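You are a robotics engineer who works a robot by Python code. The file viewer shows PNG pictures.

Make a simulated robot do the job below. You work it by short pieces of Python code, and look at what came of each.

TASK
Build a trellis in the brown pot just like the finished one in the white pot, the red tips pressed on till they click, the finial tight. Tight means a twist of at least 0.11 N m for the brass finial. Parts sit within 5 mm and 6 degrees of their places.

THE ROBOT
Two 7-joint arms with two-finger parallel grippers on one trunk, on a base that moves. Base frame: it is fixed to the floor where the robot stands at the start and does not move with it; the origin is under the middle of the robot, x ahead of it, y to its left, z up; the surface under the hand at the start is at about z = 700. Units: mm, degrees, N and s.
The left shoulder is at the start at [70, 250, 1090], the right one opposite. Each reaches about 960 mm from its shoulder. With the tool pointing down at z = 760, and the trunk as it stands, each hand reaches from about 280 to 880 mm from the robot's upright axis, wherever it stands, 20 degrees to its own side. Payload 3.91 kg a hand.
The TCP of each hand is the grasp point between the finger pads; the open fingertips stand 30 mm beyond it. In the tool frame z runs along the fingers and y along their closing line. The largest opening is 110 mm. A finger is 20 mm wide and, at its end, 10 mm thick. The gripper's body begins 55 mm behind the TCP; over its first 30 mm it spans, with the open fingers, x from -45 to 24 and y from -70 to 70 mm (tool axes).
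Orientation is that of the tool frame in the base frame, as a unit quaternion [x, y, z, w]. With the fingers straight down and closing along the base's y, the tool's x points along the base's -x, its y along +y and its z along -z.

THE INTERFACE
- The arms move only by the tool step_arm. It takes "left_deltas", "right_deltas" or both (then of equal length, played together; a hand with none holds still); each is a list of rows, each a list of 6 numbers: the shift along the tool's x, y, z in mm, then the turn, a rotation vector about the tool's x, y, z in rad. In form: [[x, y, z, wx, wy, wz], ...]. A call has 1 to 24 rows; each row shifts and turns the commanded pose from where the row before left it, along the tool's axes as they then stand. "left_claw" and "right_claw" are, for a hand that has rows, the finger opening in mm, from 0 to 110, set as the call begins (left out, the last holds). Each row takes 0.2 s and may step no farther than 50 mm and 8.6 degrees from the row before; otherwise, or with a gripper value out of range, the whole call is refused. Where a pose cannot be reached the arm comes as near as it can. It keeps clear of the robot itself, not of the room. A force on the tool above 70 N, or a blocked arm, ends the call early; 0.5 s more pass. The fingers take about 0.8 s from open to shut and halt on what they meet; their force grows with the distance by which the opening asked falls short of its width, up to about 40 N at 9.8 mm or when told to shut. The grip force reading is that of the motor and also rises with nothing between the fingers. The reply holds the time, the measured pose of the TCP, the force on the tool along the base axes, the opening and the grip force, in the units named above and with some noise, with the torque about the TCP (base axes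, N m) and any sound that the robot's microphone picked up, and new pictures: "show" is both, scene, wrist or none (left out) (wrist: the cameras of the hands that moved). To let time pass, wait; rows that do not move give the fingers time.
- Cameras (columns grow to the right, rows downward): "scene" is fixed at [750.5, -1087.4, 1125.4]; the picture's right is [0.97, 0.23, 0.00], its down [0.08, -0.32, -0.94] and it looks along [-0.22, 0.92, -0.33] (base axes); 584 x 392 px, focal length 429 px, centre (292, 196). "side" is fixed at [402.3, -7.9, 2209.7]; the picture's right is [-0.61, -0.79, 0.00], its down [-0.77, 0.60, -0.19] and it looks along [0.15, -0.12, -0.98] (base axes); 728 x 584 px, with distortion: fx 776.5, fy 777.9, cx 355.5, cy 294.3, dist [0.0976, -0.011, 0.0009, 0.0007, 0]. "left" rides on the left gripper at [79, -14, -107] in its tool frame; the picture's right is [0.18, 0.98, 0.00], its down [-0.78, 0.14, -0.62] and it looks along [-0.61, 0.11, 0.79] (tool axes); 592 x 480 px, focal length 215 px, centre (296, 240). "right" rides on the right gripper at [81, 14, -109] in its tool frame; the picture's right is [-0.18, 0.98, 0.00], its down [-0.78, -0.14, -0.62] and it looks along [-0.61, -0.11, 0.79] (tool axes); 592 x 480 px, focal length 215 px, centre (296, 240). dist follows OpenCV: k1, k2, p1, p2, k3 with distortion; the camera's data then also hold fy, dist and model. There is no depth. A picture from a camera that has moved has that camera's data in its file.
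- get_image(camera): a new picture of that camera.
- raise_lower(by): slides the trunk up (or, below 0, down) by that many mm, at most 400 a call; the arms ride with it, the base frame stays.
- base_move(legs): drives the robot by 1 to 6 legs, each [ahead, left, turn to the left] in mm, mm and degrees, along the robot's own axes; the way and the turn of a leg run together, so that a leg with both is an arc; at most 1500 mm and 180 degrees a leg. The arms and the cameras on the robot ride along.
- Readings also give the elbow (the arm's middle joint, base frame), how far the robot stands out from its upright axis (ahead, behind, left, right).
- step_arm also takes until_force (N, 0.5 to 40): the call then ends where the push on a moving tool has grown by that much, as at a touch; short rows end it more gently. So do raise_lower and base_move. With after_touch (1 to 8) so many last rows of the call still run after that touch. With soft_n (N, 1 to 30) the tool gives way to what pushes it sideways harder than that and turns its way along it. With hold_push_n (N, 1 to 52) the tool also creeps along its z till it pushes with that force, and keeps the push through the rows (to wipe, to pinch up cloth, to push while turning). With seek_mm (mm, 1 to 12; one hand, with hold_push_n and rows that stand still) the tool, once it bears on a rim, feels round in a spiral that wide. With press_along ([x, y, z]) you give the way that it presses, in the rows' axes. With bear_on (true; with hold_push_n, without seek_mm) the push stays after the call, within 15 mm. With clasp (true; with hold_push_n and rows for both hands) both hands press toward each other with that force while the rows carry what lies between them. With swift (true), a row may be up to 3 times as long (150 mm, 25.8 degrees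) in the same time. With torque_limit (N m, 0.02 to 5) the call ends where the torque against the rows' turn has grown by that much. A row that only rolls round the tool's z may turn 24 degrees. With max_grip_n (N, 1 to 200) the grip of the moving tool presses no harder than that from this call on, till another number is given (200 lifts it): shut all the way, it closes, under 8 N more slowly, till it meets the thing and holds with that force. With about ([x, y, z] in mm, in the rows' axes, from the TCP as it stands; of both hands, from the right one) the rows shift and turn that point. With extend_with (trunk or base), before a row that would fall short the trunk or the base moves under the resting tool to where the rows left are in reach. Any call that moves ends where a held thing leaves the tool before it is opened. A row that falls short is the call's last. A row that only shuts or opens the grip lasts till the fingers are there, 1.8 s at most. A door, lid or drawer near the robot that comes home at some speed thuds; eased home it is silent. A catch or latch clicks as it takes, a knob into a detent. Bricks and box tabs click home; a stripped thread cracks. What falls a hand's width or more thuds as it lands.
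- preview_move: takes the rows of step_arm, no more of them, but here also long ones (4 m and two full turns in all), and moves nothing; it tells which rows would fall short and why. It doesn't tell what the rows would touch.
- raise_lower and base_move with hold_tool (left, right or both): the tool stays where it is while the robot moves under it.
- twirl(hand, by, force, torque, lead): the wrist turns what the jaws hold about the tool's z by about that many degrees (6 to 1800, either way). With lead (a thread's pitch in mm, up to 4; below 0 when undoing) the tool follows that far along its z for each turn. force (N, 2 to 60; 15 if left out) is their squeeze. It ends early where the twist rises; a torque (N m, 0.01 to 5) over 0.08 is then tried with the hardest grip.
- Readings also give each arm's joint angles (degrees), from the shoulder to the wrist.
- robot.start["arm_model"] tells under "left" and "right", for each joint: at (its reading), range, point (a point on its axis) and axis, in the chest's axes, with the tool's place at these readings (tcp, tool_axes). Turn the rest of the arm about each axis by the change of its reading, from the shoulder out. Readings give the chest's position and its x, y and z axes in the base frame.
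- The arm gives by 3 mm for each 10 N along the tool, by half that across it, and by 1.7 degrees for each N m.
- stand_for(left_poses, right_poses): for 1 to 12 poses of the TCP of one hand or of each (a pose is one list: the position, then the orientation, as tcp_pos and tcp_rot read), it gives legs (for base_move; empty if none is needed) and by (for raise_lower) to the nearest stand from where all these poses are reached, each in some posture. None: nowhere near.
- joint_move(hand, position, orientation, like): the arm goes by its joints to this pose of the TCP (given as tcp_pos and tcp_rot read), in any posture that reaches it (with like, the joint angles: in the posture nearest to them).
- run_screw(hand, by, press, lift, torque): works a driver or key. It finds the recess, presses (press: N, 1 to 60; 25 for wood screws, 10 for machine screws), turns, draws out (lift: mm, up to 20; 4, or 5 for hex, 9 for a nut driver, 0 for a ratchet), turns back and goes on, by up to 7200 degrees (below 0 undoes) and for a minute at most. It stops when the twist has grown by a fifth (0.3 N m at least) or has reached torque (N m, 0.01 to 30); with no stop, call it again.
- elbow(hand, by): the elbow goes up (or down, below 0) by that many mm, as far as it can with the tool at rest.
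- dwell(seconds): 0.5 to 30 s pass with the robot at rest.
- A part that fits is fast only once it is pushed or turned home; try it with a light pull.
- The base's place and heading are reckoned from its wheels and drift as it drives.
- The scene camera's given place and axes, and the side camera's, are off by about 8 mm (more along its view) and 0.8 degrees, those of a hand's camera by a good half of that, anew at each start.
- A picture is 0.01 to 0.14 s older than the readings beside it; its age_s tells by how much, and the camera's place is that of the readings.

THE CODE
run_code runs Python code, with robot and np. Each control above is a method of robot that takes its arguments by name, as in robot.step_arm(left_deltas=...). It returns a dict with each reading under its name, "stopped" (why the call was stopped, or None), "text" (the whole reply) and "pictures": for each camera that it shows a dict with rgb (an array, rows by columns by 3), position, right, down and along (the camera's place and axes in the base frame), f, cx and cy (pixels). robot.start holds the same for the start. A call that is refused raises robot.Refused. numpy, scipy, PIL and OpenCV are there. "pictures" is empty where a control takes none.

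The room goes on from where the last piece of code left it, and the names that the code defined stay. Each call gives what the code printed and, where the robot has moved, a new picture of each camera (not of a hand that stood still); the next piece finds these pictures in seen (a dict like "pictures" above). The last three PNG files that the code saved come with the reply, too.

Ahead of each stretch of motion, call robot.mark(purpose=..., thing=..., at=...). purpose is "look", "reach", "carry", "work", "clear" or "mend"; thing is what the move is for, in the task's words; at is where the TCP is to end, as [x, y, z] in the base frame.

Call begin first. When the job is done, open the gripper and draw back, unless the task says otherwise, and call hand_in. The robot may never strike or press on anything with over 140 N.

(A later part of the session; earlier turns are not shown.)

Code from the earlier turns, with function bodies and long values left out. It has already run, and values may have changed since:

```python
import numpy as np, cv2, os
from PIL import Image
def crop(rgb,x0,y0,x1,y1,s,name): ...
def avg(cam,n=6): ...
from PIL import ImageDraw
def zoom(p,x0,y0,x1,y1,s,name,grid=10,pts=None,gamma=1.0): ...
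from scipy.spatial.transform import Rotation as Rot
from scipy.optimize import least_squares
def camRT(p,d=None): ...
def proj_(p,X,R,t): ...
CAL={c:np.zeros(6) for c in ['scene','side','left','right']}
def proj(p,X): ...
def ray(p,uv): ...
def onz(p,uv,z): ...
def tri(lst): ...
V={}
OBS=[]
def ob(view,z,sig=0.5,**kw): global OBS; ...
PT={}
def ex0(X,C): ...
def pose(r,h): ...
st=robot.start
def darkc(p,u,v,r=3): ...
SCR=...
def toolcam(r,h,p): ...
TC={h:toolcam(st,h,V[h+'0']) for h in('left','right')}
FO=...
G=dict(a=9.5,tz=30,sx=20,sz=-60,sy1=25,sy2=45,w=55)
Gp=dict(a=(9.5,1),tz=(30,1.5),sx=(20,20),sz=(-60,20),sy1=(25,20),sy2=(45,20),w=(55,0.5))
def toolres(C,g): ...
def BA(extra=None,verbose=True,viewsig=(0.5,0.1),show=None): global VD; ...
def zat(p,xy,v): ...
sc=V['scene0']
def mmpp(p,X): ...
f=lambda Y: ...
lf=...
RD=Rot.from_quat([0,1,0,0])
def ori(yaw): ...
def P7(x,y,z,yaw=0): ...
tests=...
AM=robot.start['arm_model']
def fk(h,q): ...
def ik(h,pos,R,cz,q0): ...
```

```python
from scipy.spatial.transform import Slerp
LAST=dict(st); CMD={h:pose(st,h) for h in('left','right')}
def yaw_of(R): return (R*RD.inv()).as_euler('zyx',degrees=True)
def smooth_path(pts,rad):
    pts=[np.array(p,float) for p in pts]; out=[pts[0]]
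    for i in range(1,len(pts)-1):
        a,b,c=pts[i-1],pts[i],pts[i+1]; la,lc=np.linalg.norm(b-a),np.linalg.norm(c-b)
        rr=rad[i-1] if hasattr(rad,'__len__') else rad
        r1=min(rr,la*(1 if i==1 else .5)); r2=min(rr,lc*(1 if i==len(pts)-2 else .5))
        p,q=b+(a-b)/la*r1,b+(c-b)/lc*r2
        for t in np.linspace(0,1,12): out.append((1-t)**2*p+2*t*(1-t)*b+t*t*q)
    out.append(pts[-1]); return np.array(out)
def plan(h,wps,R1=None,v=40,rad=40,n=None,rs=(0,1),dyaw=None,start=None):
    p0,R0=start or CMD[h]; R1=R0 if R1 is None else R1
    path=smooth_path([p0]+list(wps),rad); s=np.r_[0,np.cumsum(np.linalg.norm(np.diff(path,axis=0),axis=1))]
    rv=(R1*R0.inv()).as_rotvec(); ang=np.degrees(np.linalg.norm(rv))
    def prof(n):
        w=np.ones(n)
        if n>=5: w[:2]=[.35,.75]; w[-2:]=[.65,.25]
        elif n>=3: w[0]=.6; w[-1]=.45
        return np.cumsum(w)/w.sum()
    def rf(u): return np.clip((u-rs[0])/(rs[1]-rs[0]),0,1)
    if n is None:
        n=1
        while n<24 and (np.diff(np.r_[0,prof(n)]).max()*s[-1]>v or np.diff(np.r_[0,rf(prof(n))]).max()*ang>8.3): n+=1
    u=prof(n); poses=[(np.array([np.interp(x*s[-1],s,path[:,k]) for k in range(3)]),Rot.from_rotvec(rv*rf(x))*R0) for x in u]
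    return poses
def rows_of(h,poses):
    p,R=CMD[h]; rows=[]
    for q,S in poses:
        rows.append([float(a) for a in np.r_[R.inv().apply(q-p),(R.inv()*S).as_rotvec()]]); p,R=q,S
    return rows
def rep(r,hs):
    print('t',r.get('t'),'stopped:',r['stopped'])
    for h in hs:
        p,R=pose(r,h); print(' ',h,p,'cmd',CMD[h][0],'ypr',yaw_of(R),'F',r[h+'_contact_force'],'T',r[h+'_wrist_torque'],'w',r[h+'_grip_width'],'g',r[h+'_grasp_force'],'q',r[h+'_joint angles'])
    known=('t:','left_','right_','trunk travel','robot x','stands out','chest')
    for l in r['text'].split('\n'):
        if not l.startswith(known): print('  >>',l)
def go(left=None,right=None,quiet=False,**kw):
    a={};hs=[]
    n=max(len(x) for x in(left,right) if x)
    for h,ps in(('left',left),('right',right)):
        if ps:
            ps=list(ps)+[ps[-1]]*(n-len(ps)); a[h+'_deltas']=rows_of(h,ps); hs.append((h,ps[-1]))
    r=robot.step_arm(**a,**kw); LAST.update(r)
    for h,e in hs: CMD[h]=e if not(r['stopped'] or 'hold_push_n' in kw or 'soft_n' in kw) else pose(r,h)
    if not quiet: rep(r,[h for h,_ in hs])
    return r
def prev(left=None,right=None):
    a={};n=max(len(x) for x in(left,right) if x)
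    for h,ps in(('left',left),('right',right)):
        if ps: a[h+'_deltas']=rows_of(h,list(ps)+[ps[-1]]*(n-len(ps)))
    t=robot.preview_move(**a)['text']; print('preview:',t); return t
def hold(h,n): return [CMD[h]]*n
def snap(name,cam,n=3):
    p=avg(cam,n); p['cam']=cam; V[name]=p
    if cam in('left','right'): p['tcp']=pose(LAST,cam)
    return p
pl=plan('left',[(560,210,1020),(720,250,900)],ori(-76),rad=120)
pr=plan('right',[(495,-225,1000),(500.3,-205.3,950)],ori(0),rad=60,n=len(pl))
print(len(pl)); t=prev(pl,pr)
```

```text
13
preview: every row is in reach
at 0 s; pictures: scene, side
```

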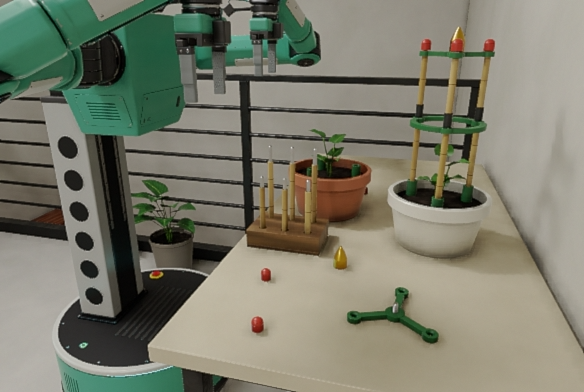

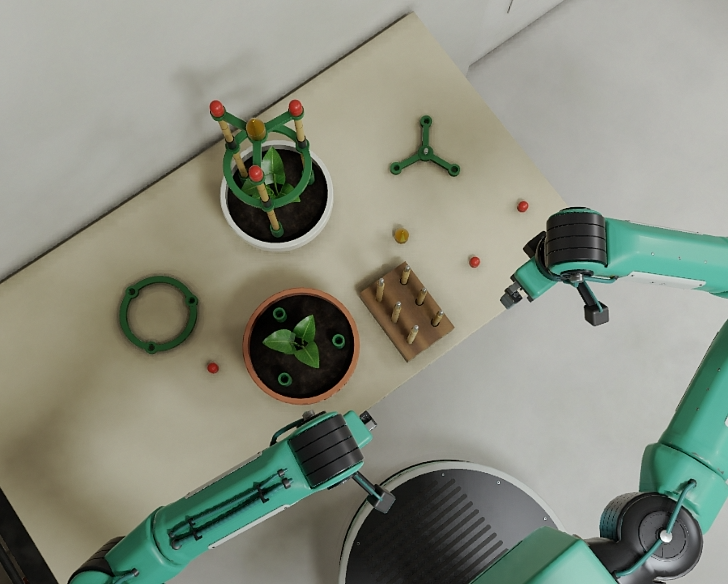

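```python
robot.mark(purpose='reach',thing='first long cane',at=[500,-205,860])
r=go(pl,pr,left_claw=45,right_claw=40)
print(r['text'])
snap('right1','right'); snap('left1','left')
for h in('left','right'):
    q=toolcam(r,h,V[h+'1']); print(h,q['position'],np.round(q['along'],4).tolist(),TC[h]['position'],np.round(TC[h]['along'],4).tolist())
def overlay(view,box,s,name,names=None,gamma=1.0):
    p=V[view]; names=names or list(PT); R,t=camRT(p,CAL[p['cam']])
    names=[n for n in names if ((PT[n]-t)@R)[2]>10]
    uv=proj(p,np.array([PT[n] for n in names]))
    im=zoom(p,*box,s,None,20 if s<6 else 10,pts=uv,gamma=gamma); d=ImageDraw.Draw(im)
    for n,(u,v) in zip(names,uv): d.text(((u-box[0]+.5)*s+12,(v-box[1]+.5)*s+8),n,fill=(255,0,255))
    if name: im.save(name)
    return im
overlay('right1',(130,120,560,310),3,'a.png'); overlay('left1',(100,100,500,300),3,'b.png')
```

```text
t 3.8 stopped: None
  left [719.5 247.9 900.8] cmd [720. 250. 900.] ypr [-75.78   0.16  -0.02] F [0.9, -1.0, 0.0] T [0.02, 0.03, -0.01] w 45.4 g 0.1 q [89.0, 34.5, -87.3, 72.5, 88.5, -91.7, -37.8]
  right [ 500.3 -204.9  951.8] cmd [ 500.3 -205.3  950. ] ypr [0.   0.   0.23] F [0.5, -0.3, 0.2] T [0.01, 0.02, 0.02] w 40.5 g 0.1 q [87.6, 48.8, -78.0, 117.9, -86.7, 99.5, -110.8]
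  >> left joints allow a turn about the tool's z of: [130.0, -210.0]
  >> right joints allow a turn about the tool's z of: [280.0, -60.0]
t: 3.8
left_tcp_pos: [719.5, 247.9, 900.8]
left_tcp_rot: [0.614, 0.789, -0.001, -0.001]
left_contact_force: [0.9, -1.0, 0.0]
left_wrist_torque: [0.02, 0.03, -0.01]
left_grip_width: 45.4
left_grasp_force: 0.1
left_joint angles: [89.0, 34.5, -87.3, 72.5, 88.5, -91.7, -37.8]
left_elbow: [412.9, 459.9, 1084.9]
right_tcp_pos: [500.3, -204.9, 951.8]
right_tcp_rot: [0.0, 1.0, 0.002, 0.0]
right_contact_force: [0.5, -0.3, 0.2]
right_wrist_torque: [0.01, 0.02, 0.02]
right_grip_width: 40.5
right_grasp_force: 0.1
right_joint angles: [87.6, 48.8, -78.0, 117.9, -86.7, 99.5, -110.8]
right_elbow: [346.4, -536.6, 1080.6]
left joints allow a turn about the tool's z of: [130.0, -210.0]
right joints allow a turn about the tool's z of: [280.0, -60.0]
trunk travel left (down, up): [-525.0, 415.0]
robot x, y, heading: [-0.1, -1.4, -0.0]
stands out: [779.0, 290.0, 534.0, 613.0]
chest position: [4.9, -0.7, 1087.8]
chest axes: [[1.0, 0.0, -0.0042], [0.0, 1.0, 0.0001], [0.0042, -0.0001, 1.0]]
left [  77.93  -13.78 -106.43] [-0.6037, 0.1108, 0.7894] [  78.33  -16.53 -106.53] [-0.6062, 0.1083, 0.7879]
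right [  79.3    14.94 -110.94] [-0.6045, -0.1113, 0.7888] [  79.82   14.18 -110.77] [-0.6064, -0.1066, 0.788]
at 4 s; pictures: scene, right, left, side, a.png, b.png
```

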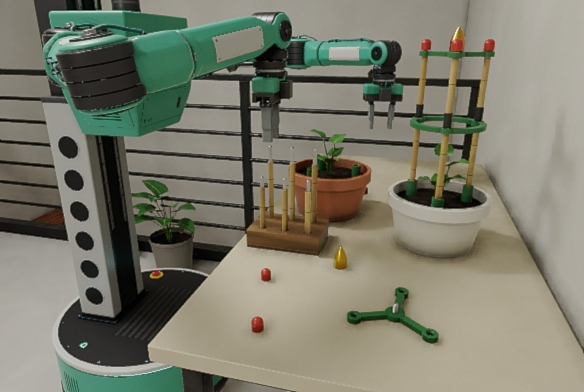

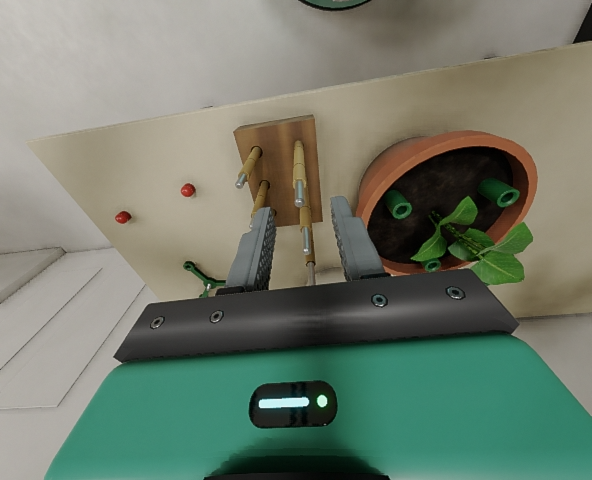

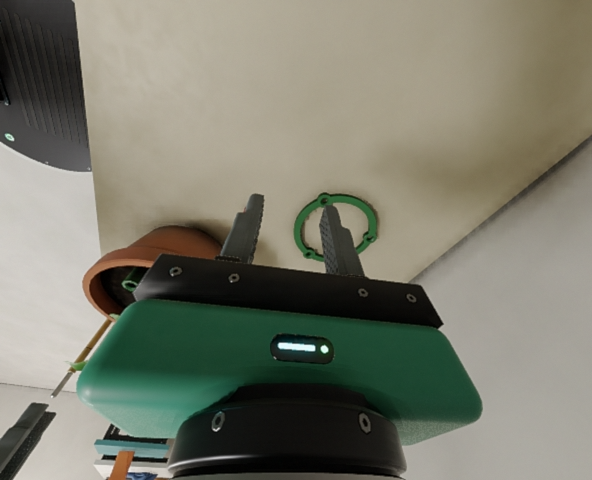

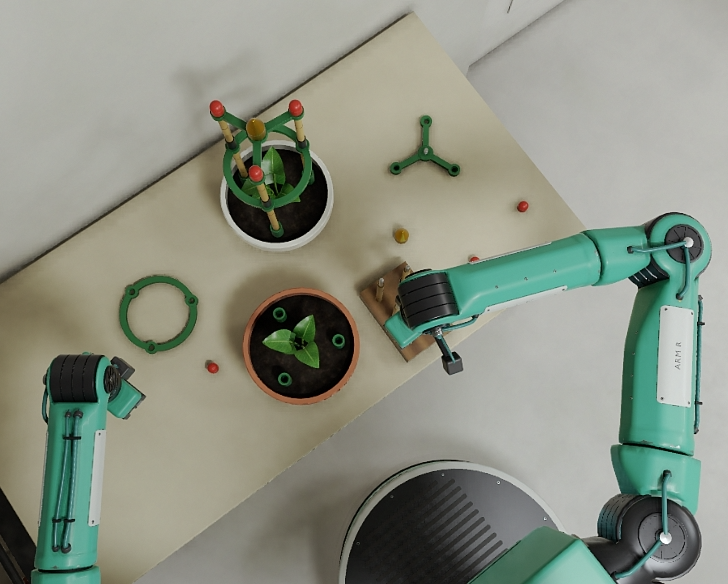

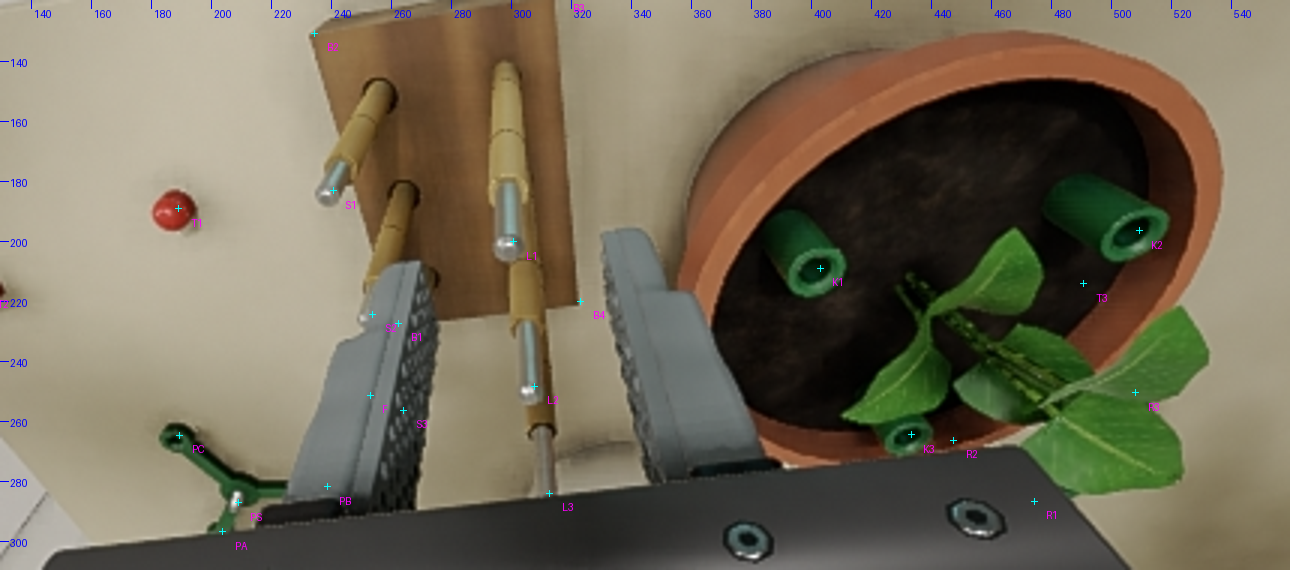

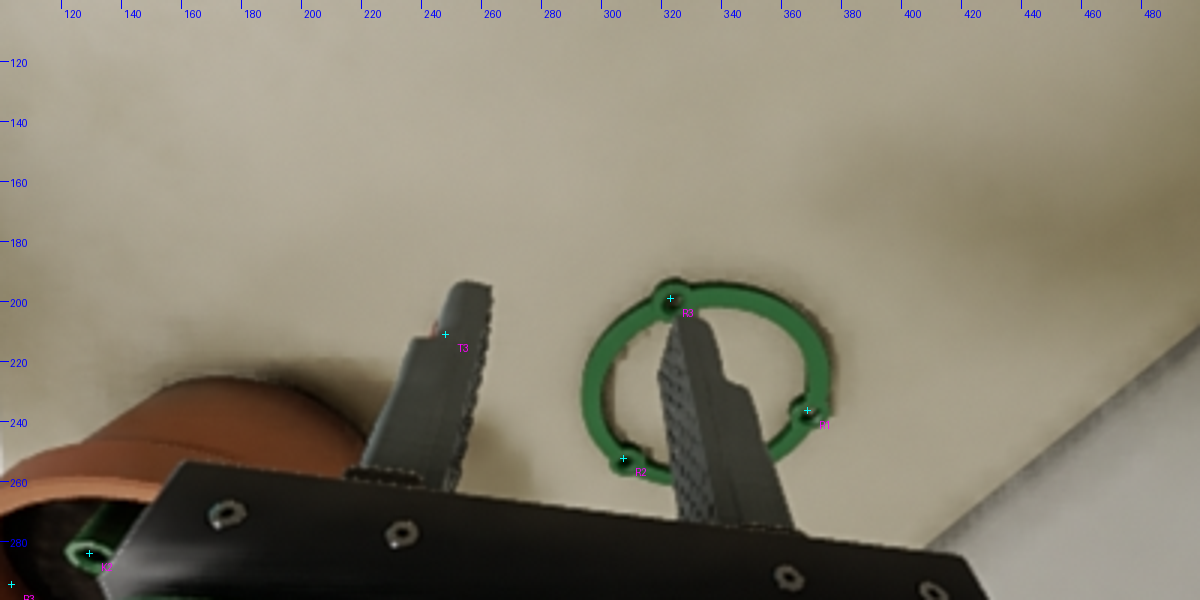

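```python
zoom(V['right1'],225,110,355,290,7,'a.png',10)
zoom(V['right1'],375,165,530,280,8,'b.png',10,gamma=0.7)
a=zoom(V['right1'],110,175,230,300,6,None,10); b=zoom(V['left1'],285,185,385,270,7,None,10,gamma=0.7)
def side_by(ims,name):
    im=Image.new('RGB',(sum(i.width for i in ims),max(i.height for i in ims))); x=0
    for i in ims: im.paste(i,(x,0)); x+=i.width
    im.save(name)
side_by([a,b],'c.png')
```

```text
at 4 s; pictures: a.png, b.png, c.png
```

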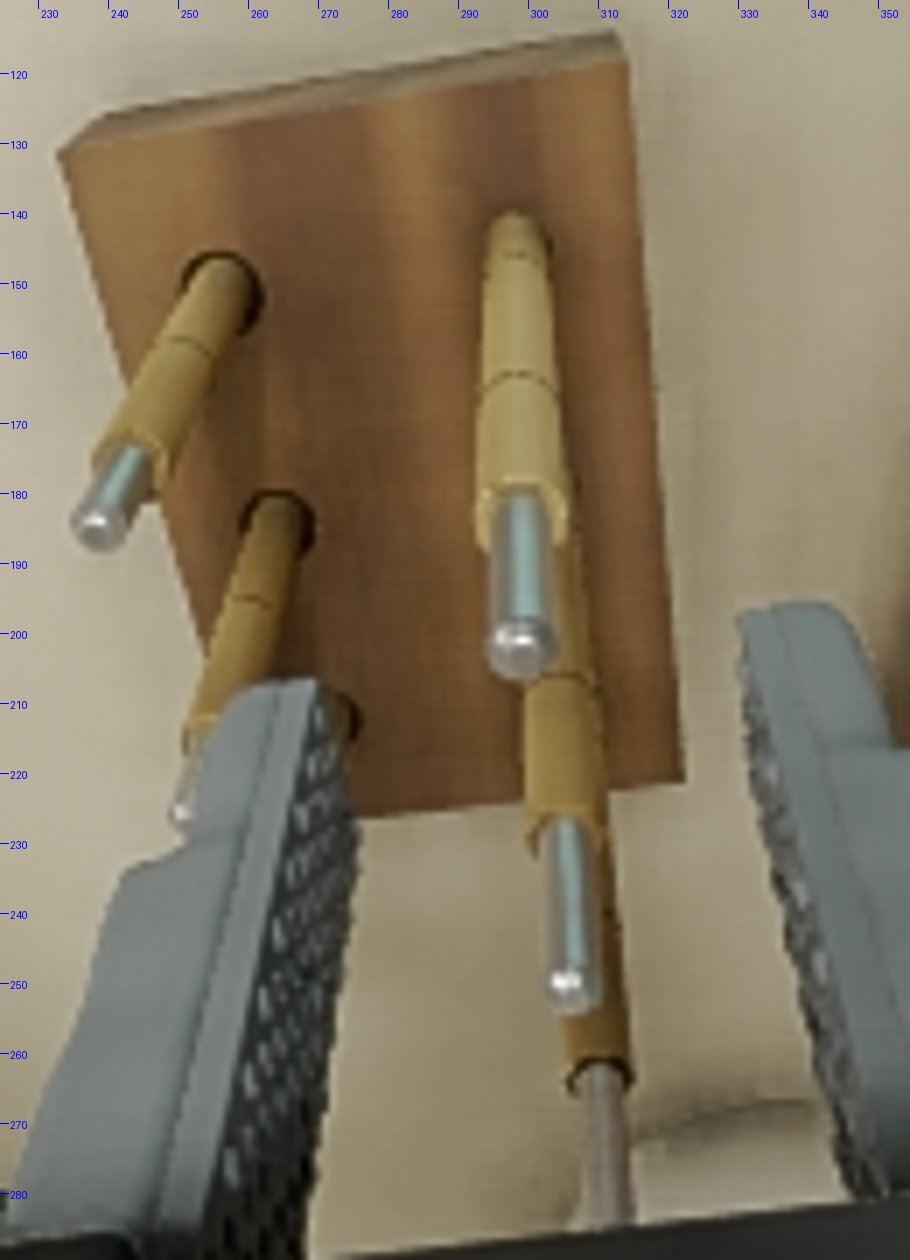

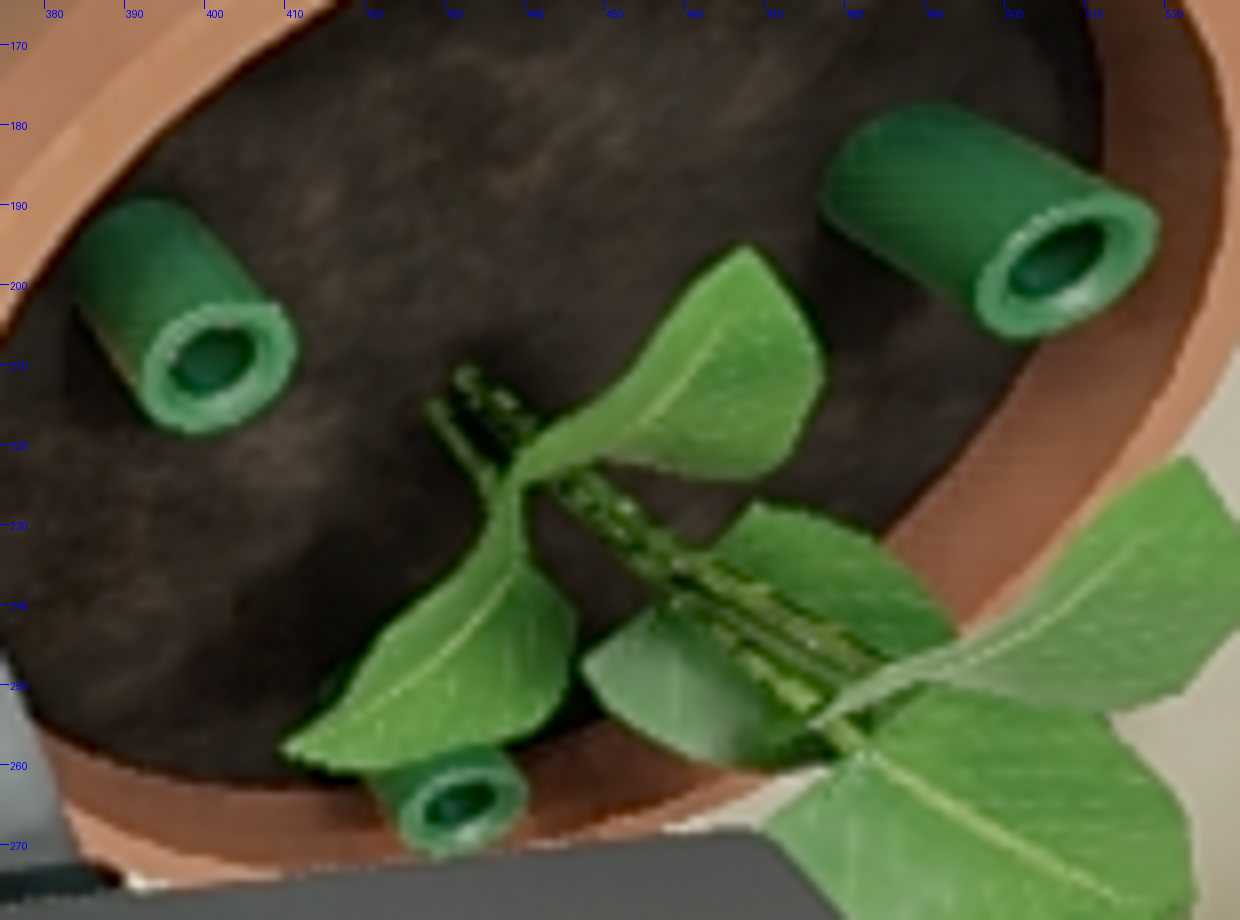

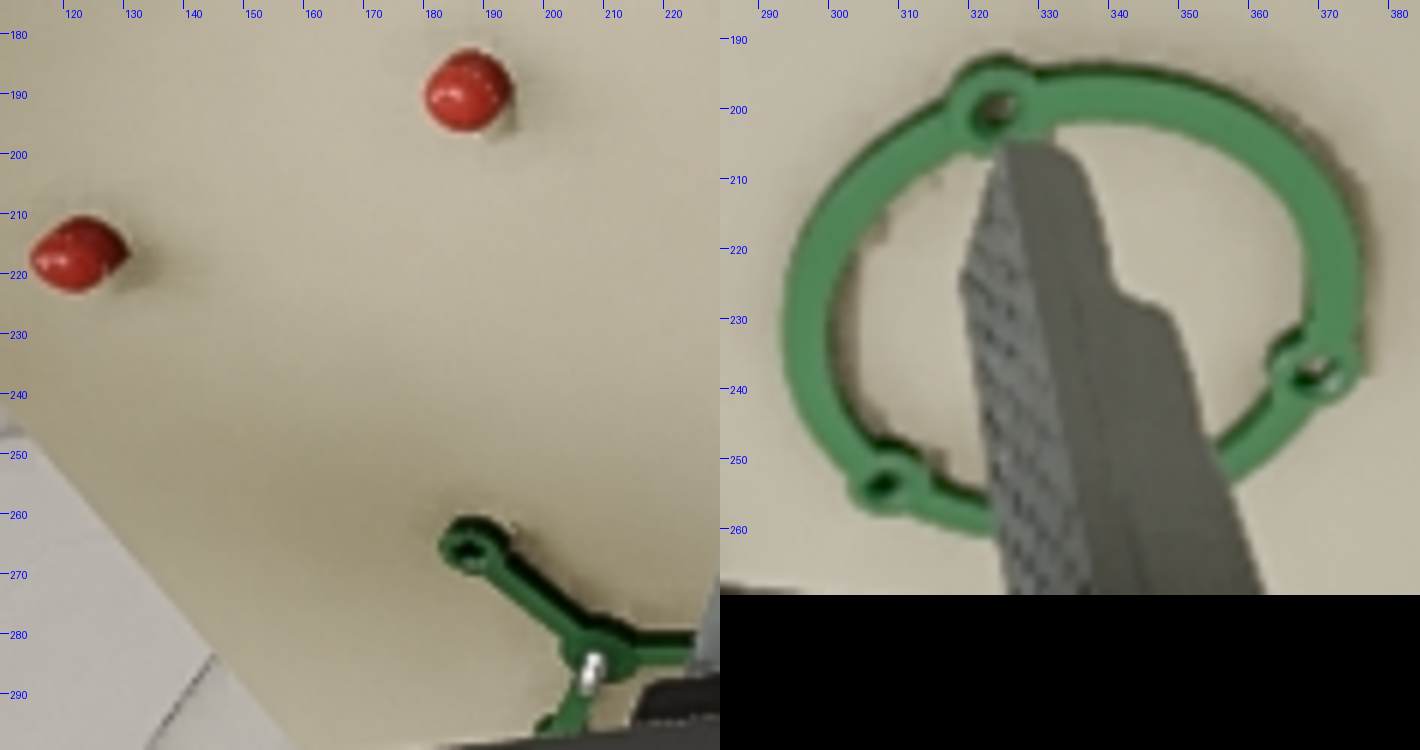

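```python
ob('right1',(225,110,7),L1=(521,646),L2=(570,985),S1=(100,523),B2=(57,153),B3=(628,60),B4=(686,781))
ob('right1',(375,165,8),K1=(218,367),K2=(1066,266),K3=(462,805))
ob('right1',(110,175,6),T1=(468,90),T2=(79,254),PC=(467,549),PS=(589,682))
ob('left1',(285,185,7),R3=(993-720,110),R2=(884-720,485),R1=(1316-720,373))
OBS=[o for o in OBS if not(o[0]=='side0' and o[1]=='B3')]
NOM={'left':dict(position=np.array([79,-14,-107.]),along=np.array([-0.6047,0.110,0.7888])),'right':dict(position=np.array([81,14,-109.]),along=np.array([-0.6050,-0.110,0.7886]))}
for h in NOM:
    a=NOM[h]['along']/np.linalg.norm(NOM[h]['along']); rt=np.array([a[1],-a[0],0]); rt/=np.linalg.norm(rt)
    TC[h]=dict(TC[h]); TC[h].update(position=NOM[h]['position'],along=a,right=rt,down=np.cross(a,rt))
def camtcp(p):
    h=p['cam']; Rw,tw=camRT(p); Rt,tt=camRT(TC[h]); R=Rot.from_matrix(Rw@Rt.T); return tw-R.apply(tt),R
for v in('left0','left1','right0','right1'):
    p,R=camtcp(V[v]); print(v,p,yaw_of(R))
BA(ex0)
for g in (['PA','PB','PC'],['R1','R2','R3'],['K1','K2','K3'],['M1','M2','M3']):
    print(g,[round(np.linalg.norm(PT[g[i]]-PT[g[i-1]]),1) for i in range(3)],np.mean([PT[n] for n in g],0))
p,R=camtcp(V['right1']); print('L1 in tool',R.inv().apply(PT['L1']-p))
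```

```text
left0 [ 424.28   24.15 1070.75] [ 0.05 -0.1   0.05]
left1 [720.05 247.07 900.16] [-75.72   0.17   0.04]
right0 [ 436.67 -378.86 1061.25] [0.13 0.03 0.03]
right1 [ 501.93 -204.14  953.72] [0.08 0.05 0.07]
scene [ 5.56  5.76  2.52 -0.32  0.05 -0.08] [3.09 3.46 2.6  0.2  0.19 0.18]
side [-3.61 -2.19  3.23 -0.1  -0.17 -0.32] [3.65 3.28 3.3  0.14 0.15 0.11]
left [  2.24  -0.74 -11.94  -0.95  -0.13   0.18] [0.35 0.96 1.72 0.17 0.11 0.1 ]
right [-2.63 -2.52  7.73 -0.08 -0.33 -0.29] [0.3  0.94 1.62 0.16 0.11 0.09]
{'a': 9.4, 'tz': 29.3, 'sx': 23.4, 'sz': -62.9, 'sy1': 25.1, 'sy2': 45.7, 'w': 55.1} toolres 1.2904055991352457
  left0 [ 0.08  0.24 -0.35 -0.04 -0.01 -0.04]
  left1 [ 0.01  0.2   0.03 -0.05 -0.    0.01]
  right0 [ 0.05  0.1   0.09 -0.03 -0.06  0.02]
  right1 [-0.   -0.53  0.2   0.06  0.08 -0.01]
B1 [ 627.93 -294.21  740.5 ] [1.19 1.04 2.07]
B2 [ 469.13 -288.59  740.02] [1.03 0.87 2.04]
B3 [ 472.98 -179.62  740.19] [1.05 0.8  2.09]
B4 [ 631.49 -185.22  740.01] [1.17 0.94 2.08]
F [ 677.37 -326.59  743.49] [1.21 1.08 2.21]
K1 [572.96 -92.57 830.1 ] [0.98 0.73 2.05]
K2 [576.66  24.44 830.28] [0.96 0.82 2.03]
K3 [676.27 -37.59 829.93] [1.08 0.86 2.05]
L1 [ 501.13 -205.64  905.28] [0.84 0.52 1.86]
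L2 [ 550.86 -207.39  905.33] [0.96 0.61 1.89]
L3 [ 600.79 -209.17  905.24] [1.04 0.84 1.91]
M1 [ 810.53 -128.4  1117.25] [1.36 1.32 2.36]
M2 [ 857.39 -236.54 1117.16] [1.42 1.4  2.35]
M3 [ 927.64 -142.22 1117.25] [1.47 1.43 2.39]
MF [ 864.87 -169.64 1146.6 ] [1.46 1.42 2.47]
PA [ 836.   -515.83  708.11] [1.46 1.37 2.14]
PB [ 795.08 -405.55  708.2 ] [1.32 1.2  2.13]
PC [ 720.14 -496.9   708.2 ] [1.33 1.25 2.1 ]
PS [ 784.45 -472.58  723.96] [1.34 1.24 2.18]
R1 [909.75 161.56 708.11] [1.36 1.23 2.15]
R2 [824.54  79.37 708.06] [1.2  1.13 2.15]
R3 [795.86 193.88 708.02] [1.13 1.09 2.14]
S1 [ 499.09 -265.51  853.08] [0.88 0.65 1.89]
S2 [ 548.66 -267.17  853.19] [0.97 0.73 1.9 ]
S3 [ 598.64 -268.67  853.07] [1.01 0.77 1.91]
T1 [ 547.7  -408.    709.05] [1.15 1.02 2.  ]
T2 [ 577.93 -556.02  709.02] [1.3  1.31 1.99]
T3 [692.3  123.07 709.11] [1.35 1.16 2.06]
rms 0.22404848484673529
['PA', 'PB', 'PC'] [np.float64(117.4), np.float64(117.6), np.float64(118.2)] [ 783.74 -472.76  708.17]
['R1', 'R2', 'R3'] [np.float64(118.4), np.float64(118.4), np.float64(118.0)] [843.38 144.94 708.06]
['K1', 'K2', 'K3'] [np.float64(117.0), np.float64(117.1), np.float64(117.3)] [608.63 -35.24 830.1 ]
['M1', 'M2', 'M3'] [np.float64(117.9), np.float64(117.9), np.float64(117.6)] [ 865.19 -169.06 1117.22]
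L1 in tool [ 0.76 -1.55 48.44]
at 4 s; pictures: none, as the robot has not moved
```

```python
r=go(right=plan('right',[(499.5,-206.8,930),(499.5,-206.8,861)],v=25,rad=10))
snap('right2','right'); print(camtcp(V['right2'])[0])
r=go(right=hold('right',1),right_claw=0)
print(r['left_tcp_pos'],r['left_tcp_rot'])
snap('right3','right'); print(camtcp(V['right3'])[0]); snap('scene3','scene')
side_by([zoom(V['right2'],220,130,400,310,4,None,20),zoom(V['right3'],220,130,400,310,4,None,20)],'a.png')
zoom(V['scene3'],235,110,335,250,7,'b.png')
```

```text
t 5.3 stopped: None
  right [ 499.9 -207.2  863.4] cmd [ 499.5 -206.8  861. ] ypr [-0.    0.11  0.23] F [-0.1, 0.0, 0.3] T [-0.01, 0.01, 0.0] w 40.5 g 0.0 q [80.3, 49.9, -83.7, 118.5, -96.0, 91.8, -111.9]
  >> right joints allow a turn about the tool's z of: [280.0, -60.0]
[ 500.88 -207.11  863.7 ]
t 6.1 stopped: None
  right [ 500.  -207.2  863.5] cmd [ 499.5 -206.8  861. ] ypr [-0.    0.11  0.34] F [1.0, 0.7, 0.4] T [0.09, -0.02, -0.01] w 10.8 g 39.3 q [80.3, 50.0, -83.6, 118.4, -95.9, 91.7, -112.0]
  >> right joints allow a turn about the tool's z of: [280.0, -60.0]
[719.6, 247.7, 900.8] [0.614, 0.789, -0.001, -0.001]
[ 500.09 -206.03  863.2 ]
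at 6 s; pictures: scene, right, side, a.png, b.png
```

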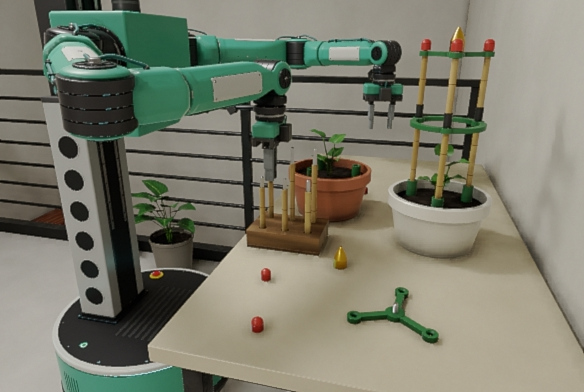

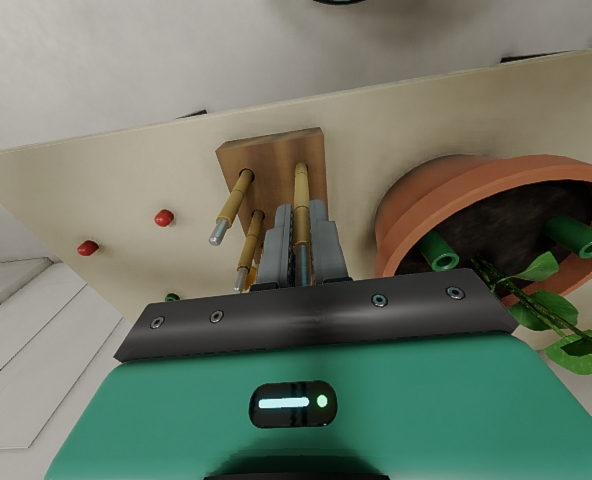

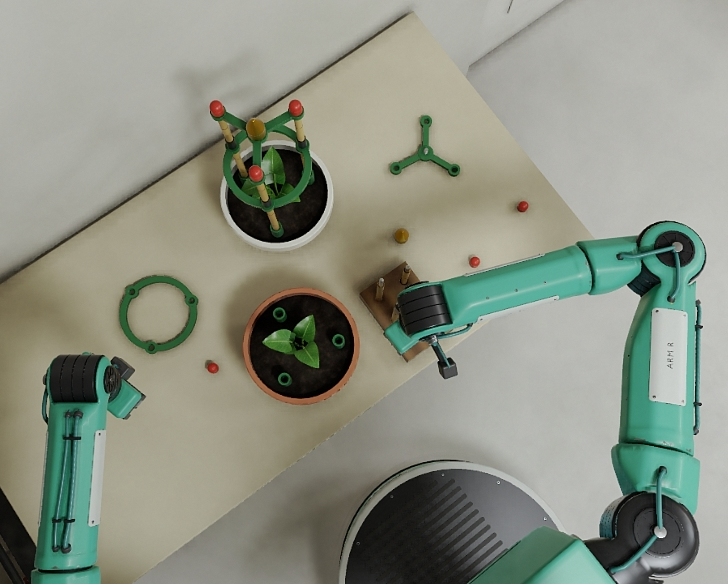

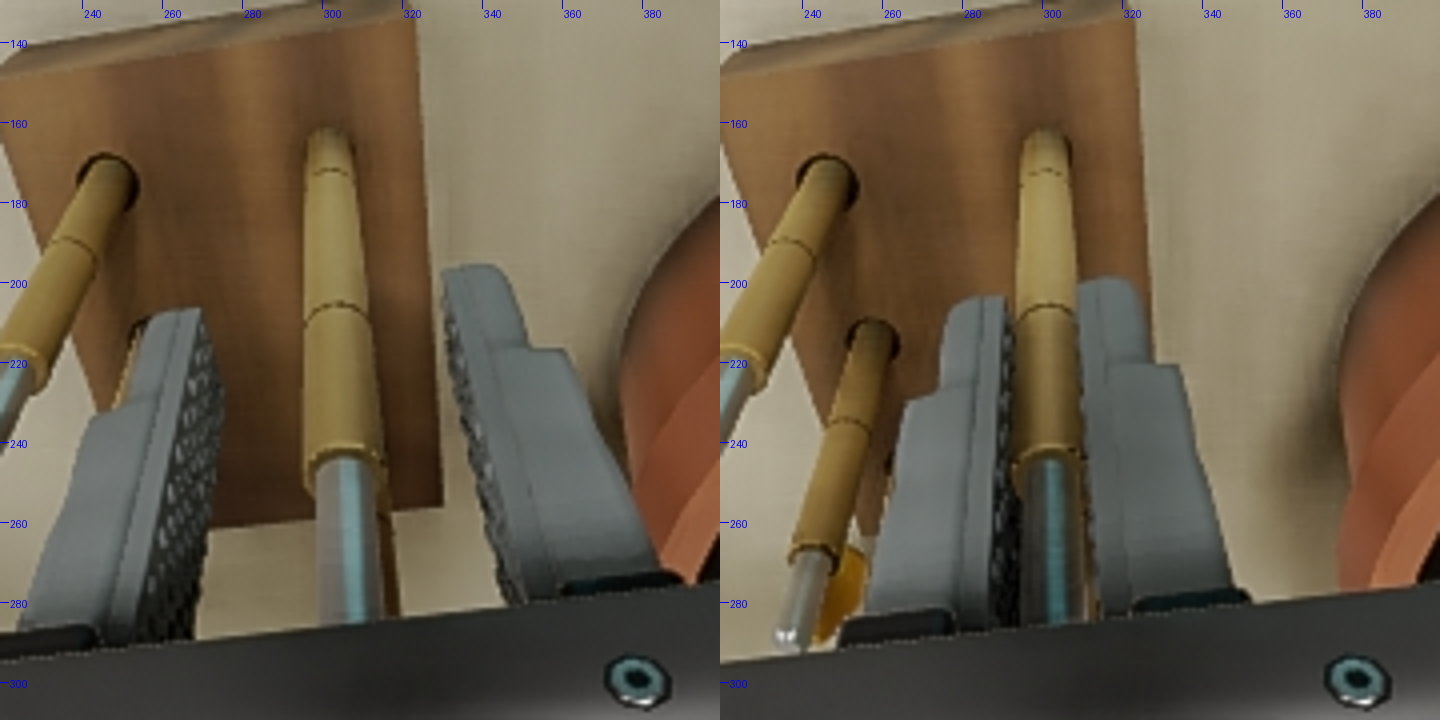

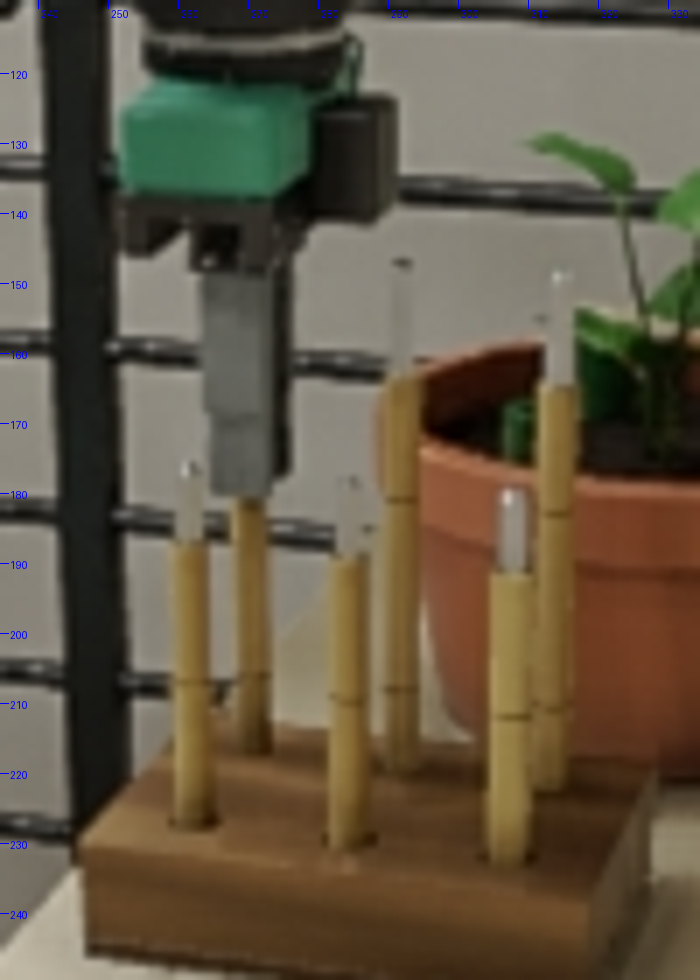

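```python
def repose(p):
    h=p['cam']; t,R=p['tcp']; p['position']=t+R.apply(TC[h]['position'])
    for k in('right','down','along'): p[k]=R.apply(TC[h][k])
V['left0']['tcp']=pose(st,'left'); V['right0']['tcp']=pose(st,'right')
for v,p in V.items():
    if p['cam'] in TC: repose(p)
def snap(name,cam,n=3):
    p=avg(cam,n); p['cam']=cam; V[name]=p
    if cam in TC: p['tcp']=pose(LAST,cam); repose(p)
    return p
ob('right2',(220,130,4),B3=(416,22),B4=(443,505))
ob('right3',(220,130,4),S2=(790-720,637))
BA(ex0,viewsig=(0.4,0.08),show=['K1','K2','K3','L1','L2','L3','S1','S2','S3','PA'])
```

```text
scene [ 2.76  4.84  0.5  -0.4   0.14 -0.02] [2.98 3.38 2.46 0.2  0.19 0.17]
side [-3.11 -1.82 -0.1  -0.12 -0.15 -0.23] [3.61 3.2  3.39 0.13 0.14 0.11]
left [  2.5   -0.83 -13.61  -1.    -0.25   0.22] [0.35 0.94 1.88 0.15 0.11 0.1 ]
right [-2.68 -2.67  6.3  -0.18 -0.31 -0.27] [0.29 0.92 1.76 0.15 0.1  0.09]
{'a': 9.6, 'tz': 29.4, 'sx': 23.6, 'sz': -63.5, 'sy1': 25.4, 'sy2': 46.3, 'w': 55.6} toolres 1.2956197525592947
  left0 [-0.43  0.03 -0.26 -0.03 -0.1  -0.02]
  left1 [ 0.08  0.05  0.02 -0.01  0.02  0.01]
  right0 [ 0.17  0.27 -0.1  -0.06  0.04  0.06]
  right1 [ 0.24 -0.02  0.09  0.01  0.01 -0.04]
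  right2 [-0.15 -0.17 -0.01  0.03 -0.02 -0.01]
  right3 [ 0.13 -0.33  0.11  0.04  0.02  0.01]
K1 [572.09 -92.67 829.29] [1.   0.67 2.02]
K2 [576.19  24.99 829.37] [0.97 0.77 2.  ]
K3 [675.84 -37.64 829.2 ] [1.07 0.8  2.02]
L1 [ 499.63 -205.99  904.72] [0.89 0.44 1.9 ]
L2 [ 549.62 -207.87  904.74] [0.99 0.54 1.92]
L3 [ 599.84 -209.43  904.8 ] [1.05 0.78 1.93]
PA [ 834.86 -517.26  707.74] [1.36 1.21 2.03]
S1 [ 497.41 -265.85  852.82] [0.91 0.56 1.9 ]
S2 [ 547.47 -267.76  853.18] [0.96 0.56 1.88]
S3 [ 597.37 -269.09  852.83] [1.01 0.69 1.91]
rms 0.2293674986311947
at 6 s; pictures: none, as the robot has not moved
```

```python
robot.mark(purpose='carry',thing='first long cane',at=[576,25,950])
x,y,_=CMD['right'][0]
ps=plan('right',[(x,y,1020),(497,15,1020),(576,25.2,1008)],rad=[75,60],v=38)
print(len(ps)); t=prev(right=ps)
if 'every row' in t:
    r=go(right=ps); snap('right4','right'); snap('scene4','scene')
    overlay('right4',(220,110,420,300),5,'a.png',['K1','K2','K3'],gamma=0.8); overlay('scene4',(280,60,380,190),8,'b.png',['K1','K2','K3'])
```

```text
13
preview: every row is in reach
t 9.9 stopped: None
  right [ 574.1   27.7 1011. ] cmd [ 576.    25.2 1008. ] ypr [ 0.   -0.11 -0.  ] F [0.1, -0.2, -0.2] T [-0.01, -0.03, 0.0] w 10.8 g 40.3 q [96.9, 13.2, -82.5, 88.1, -83.9, 99.1, -104.1]
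  >> right joints allow a turn about the tool's z of: [280.0, -60.0]
at 10 s; pictures: scene, right, side, a.png, b.png
```

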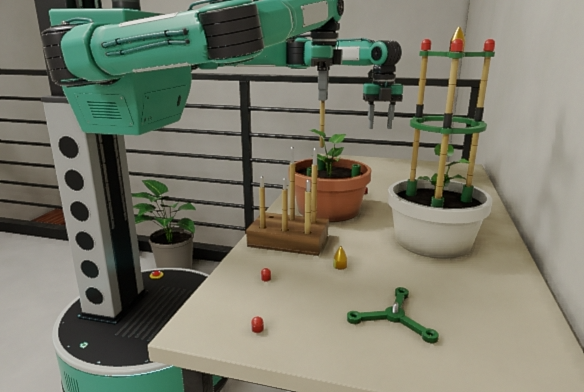

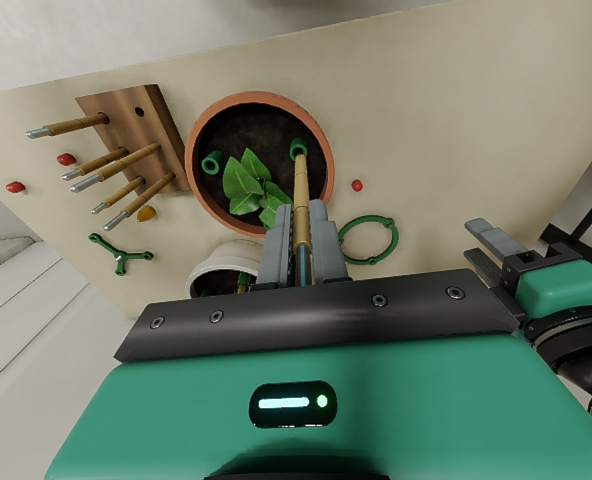

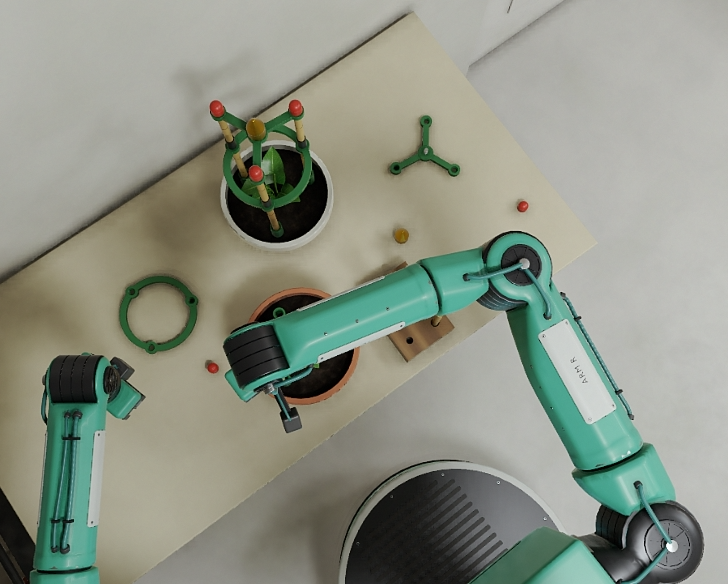

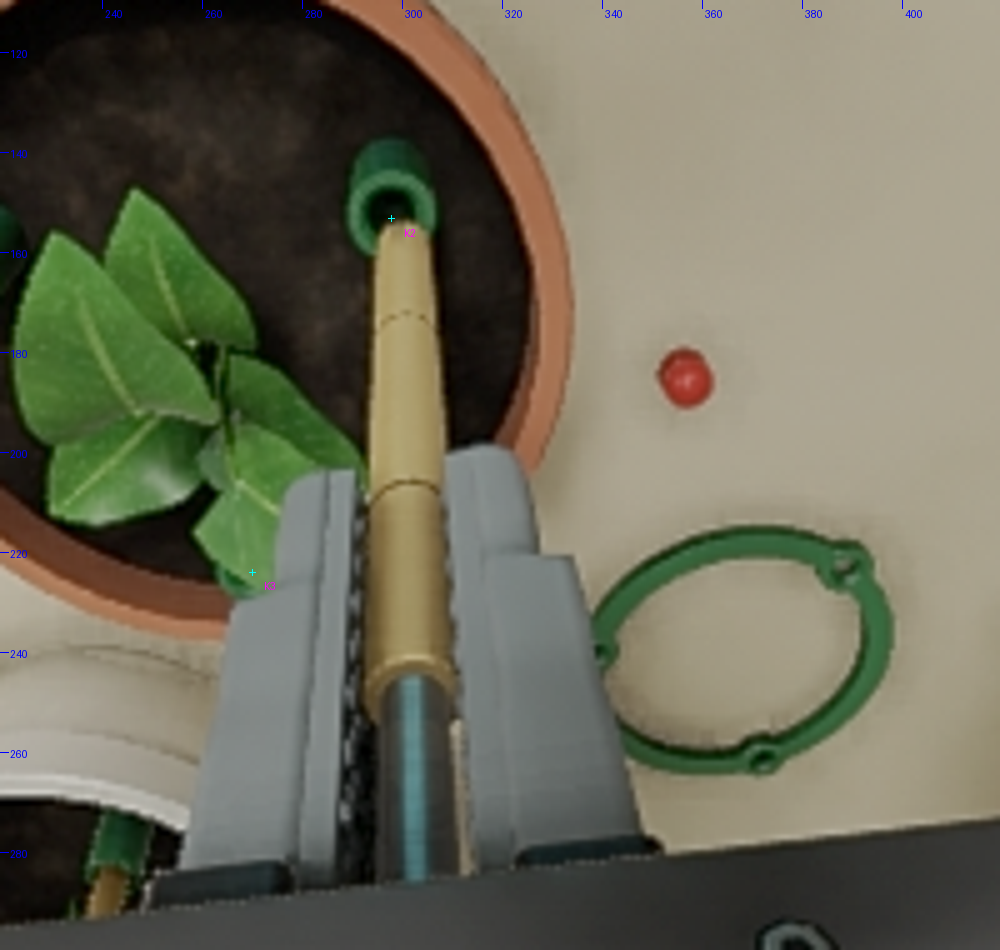

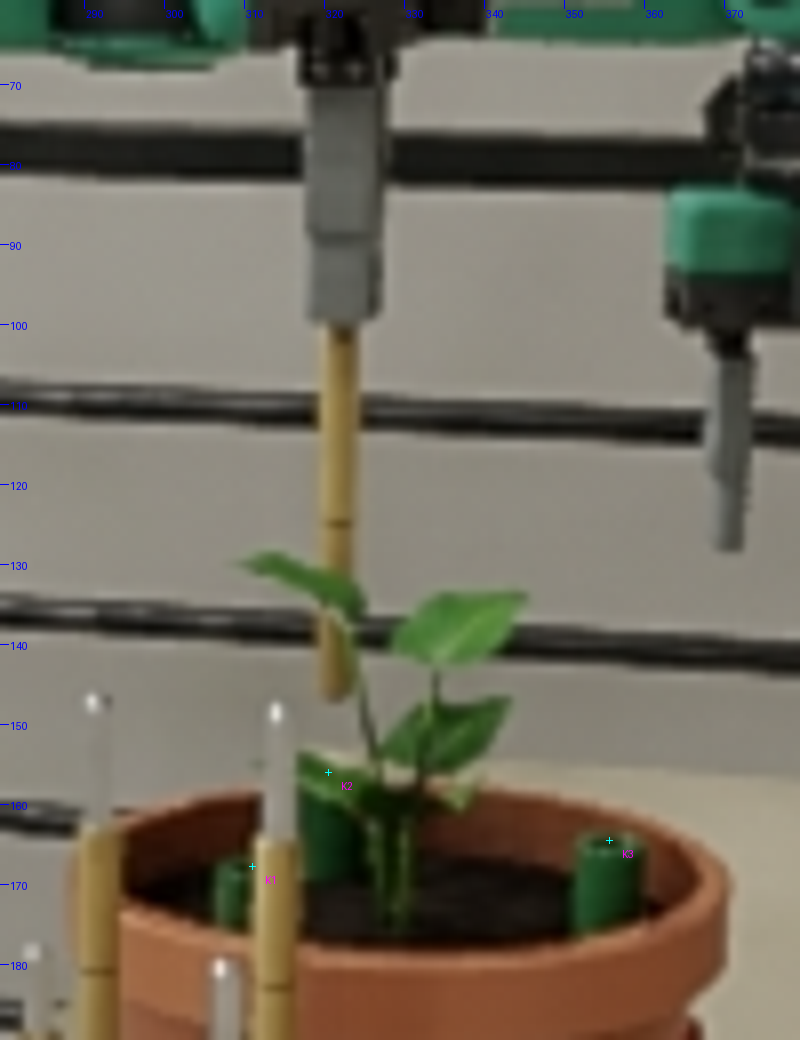

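```python
overlay('right4',(0,75,240,280),6,'a.png',gamma=0.8)
side_by([zoom(V['right4'],280,130,320,180,16,None,5,gamma=0.7),zoom(V['scene4'],305,115,335,165,16,None,5)],'b.png')
```

```text
at 10 s; pictures: a.png, b.png
```

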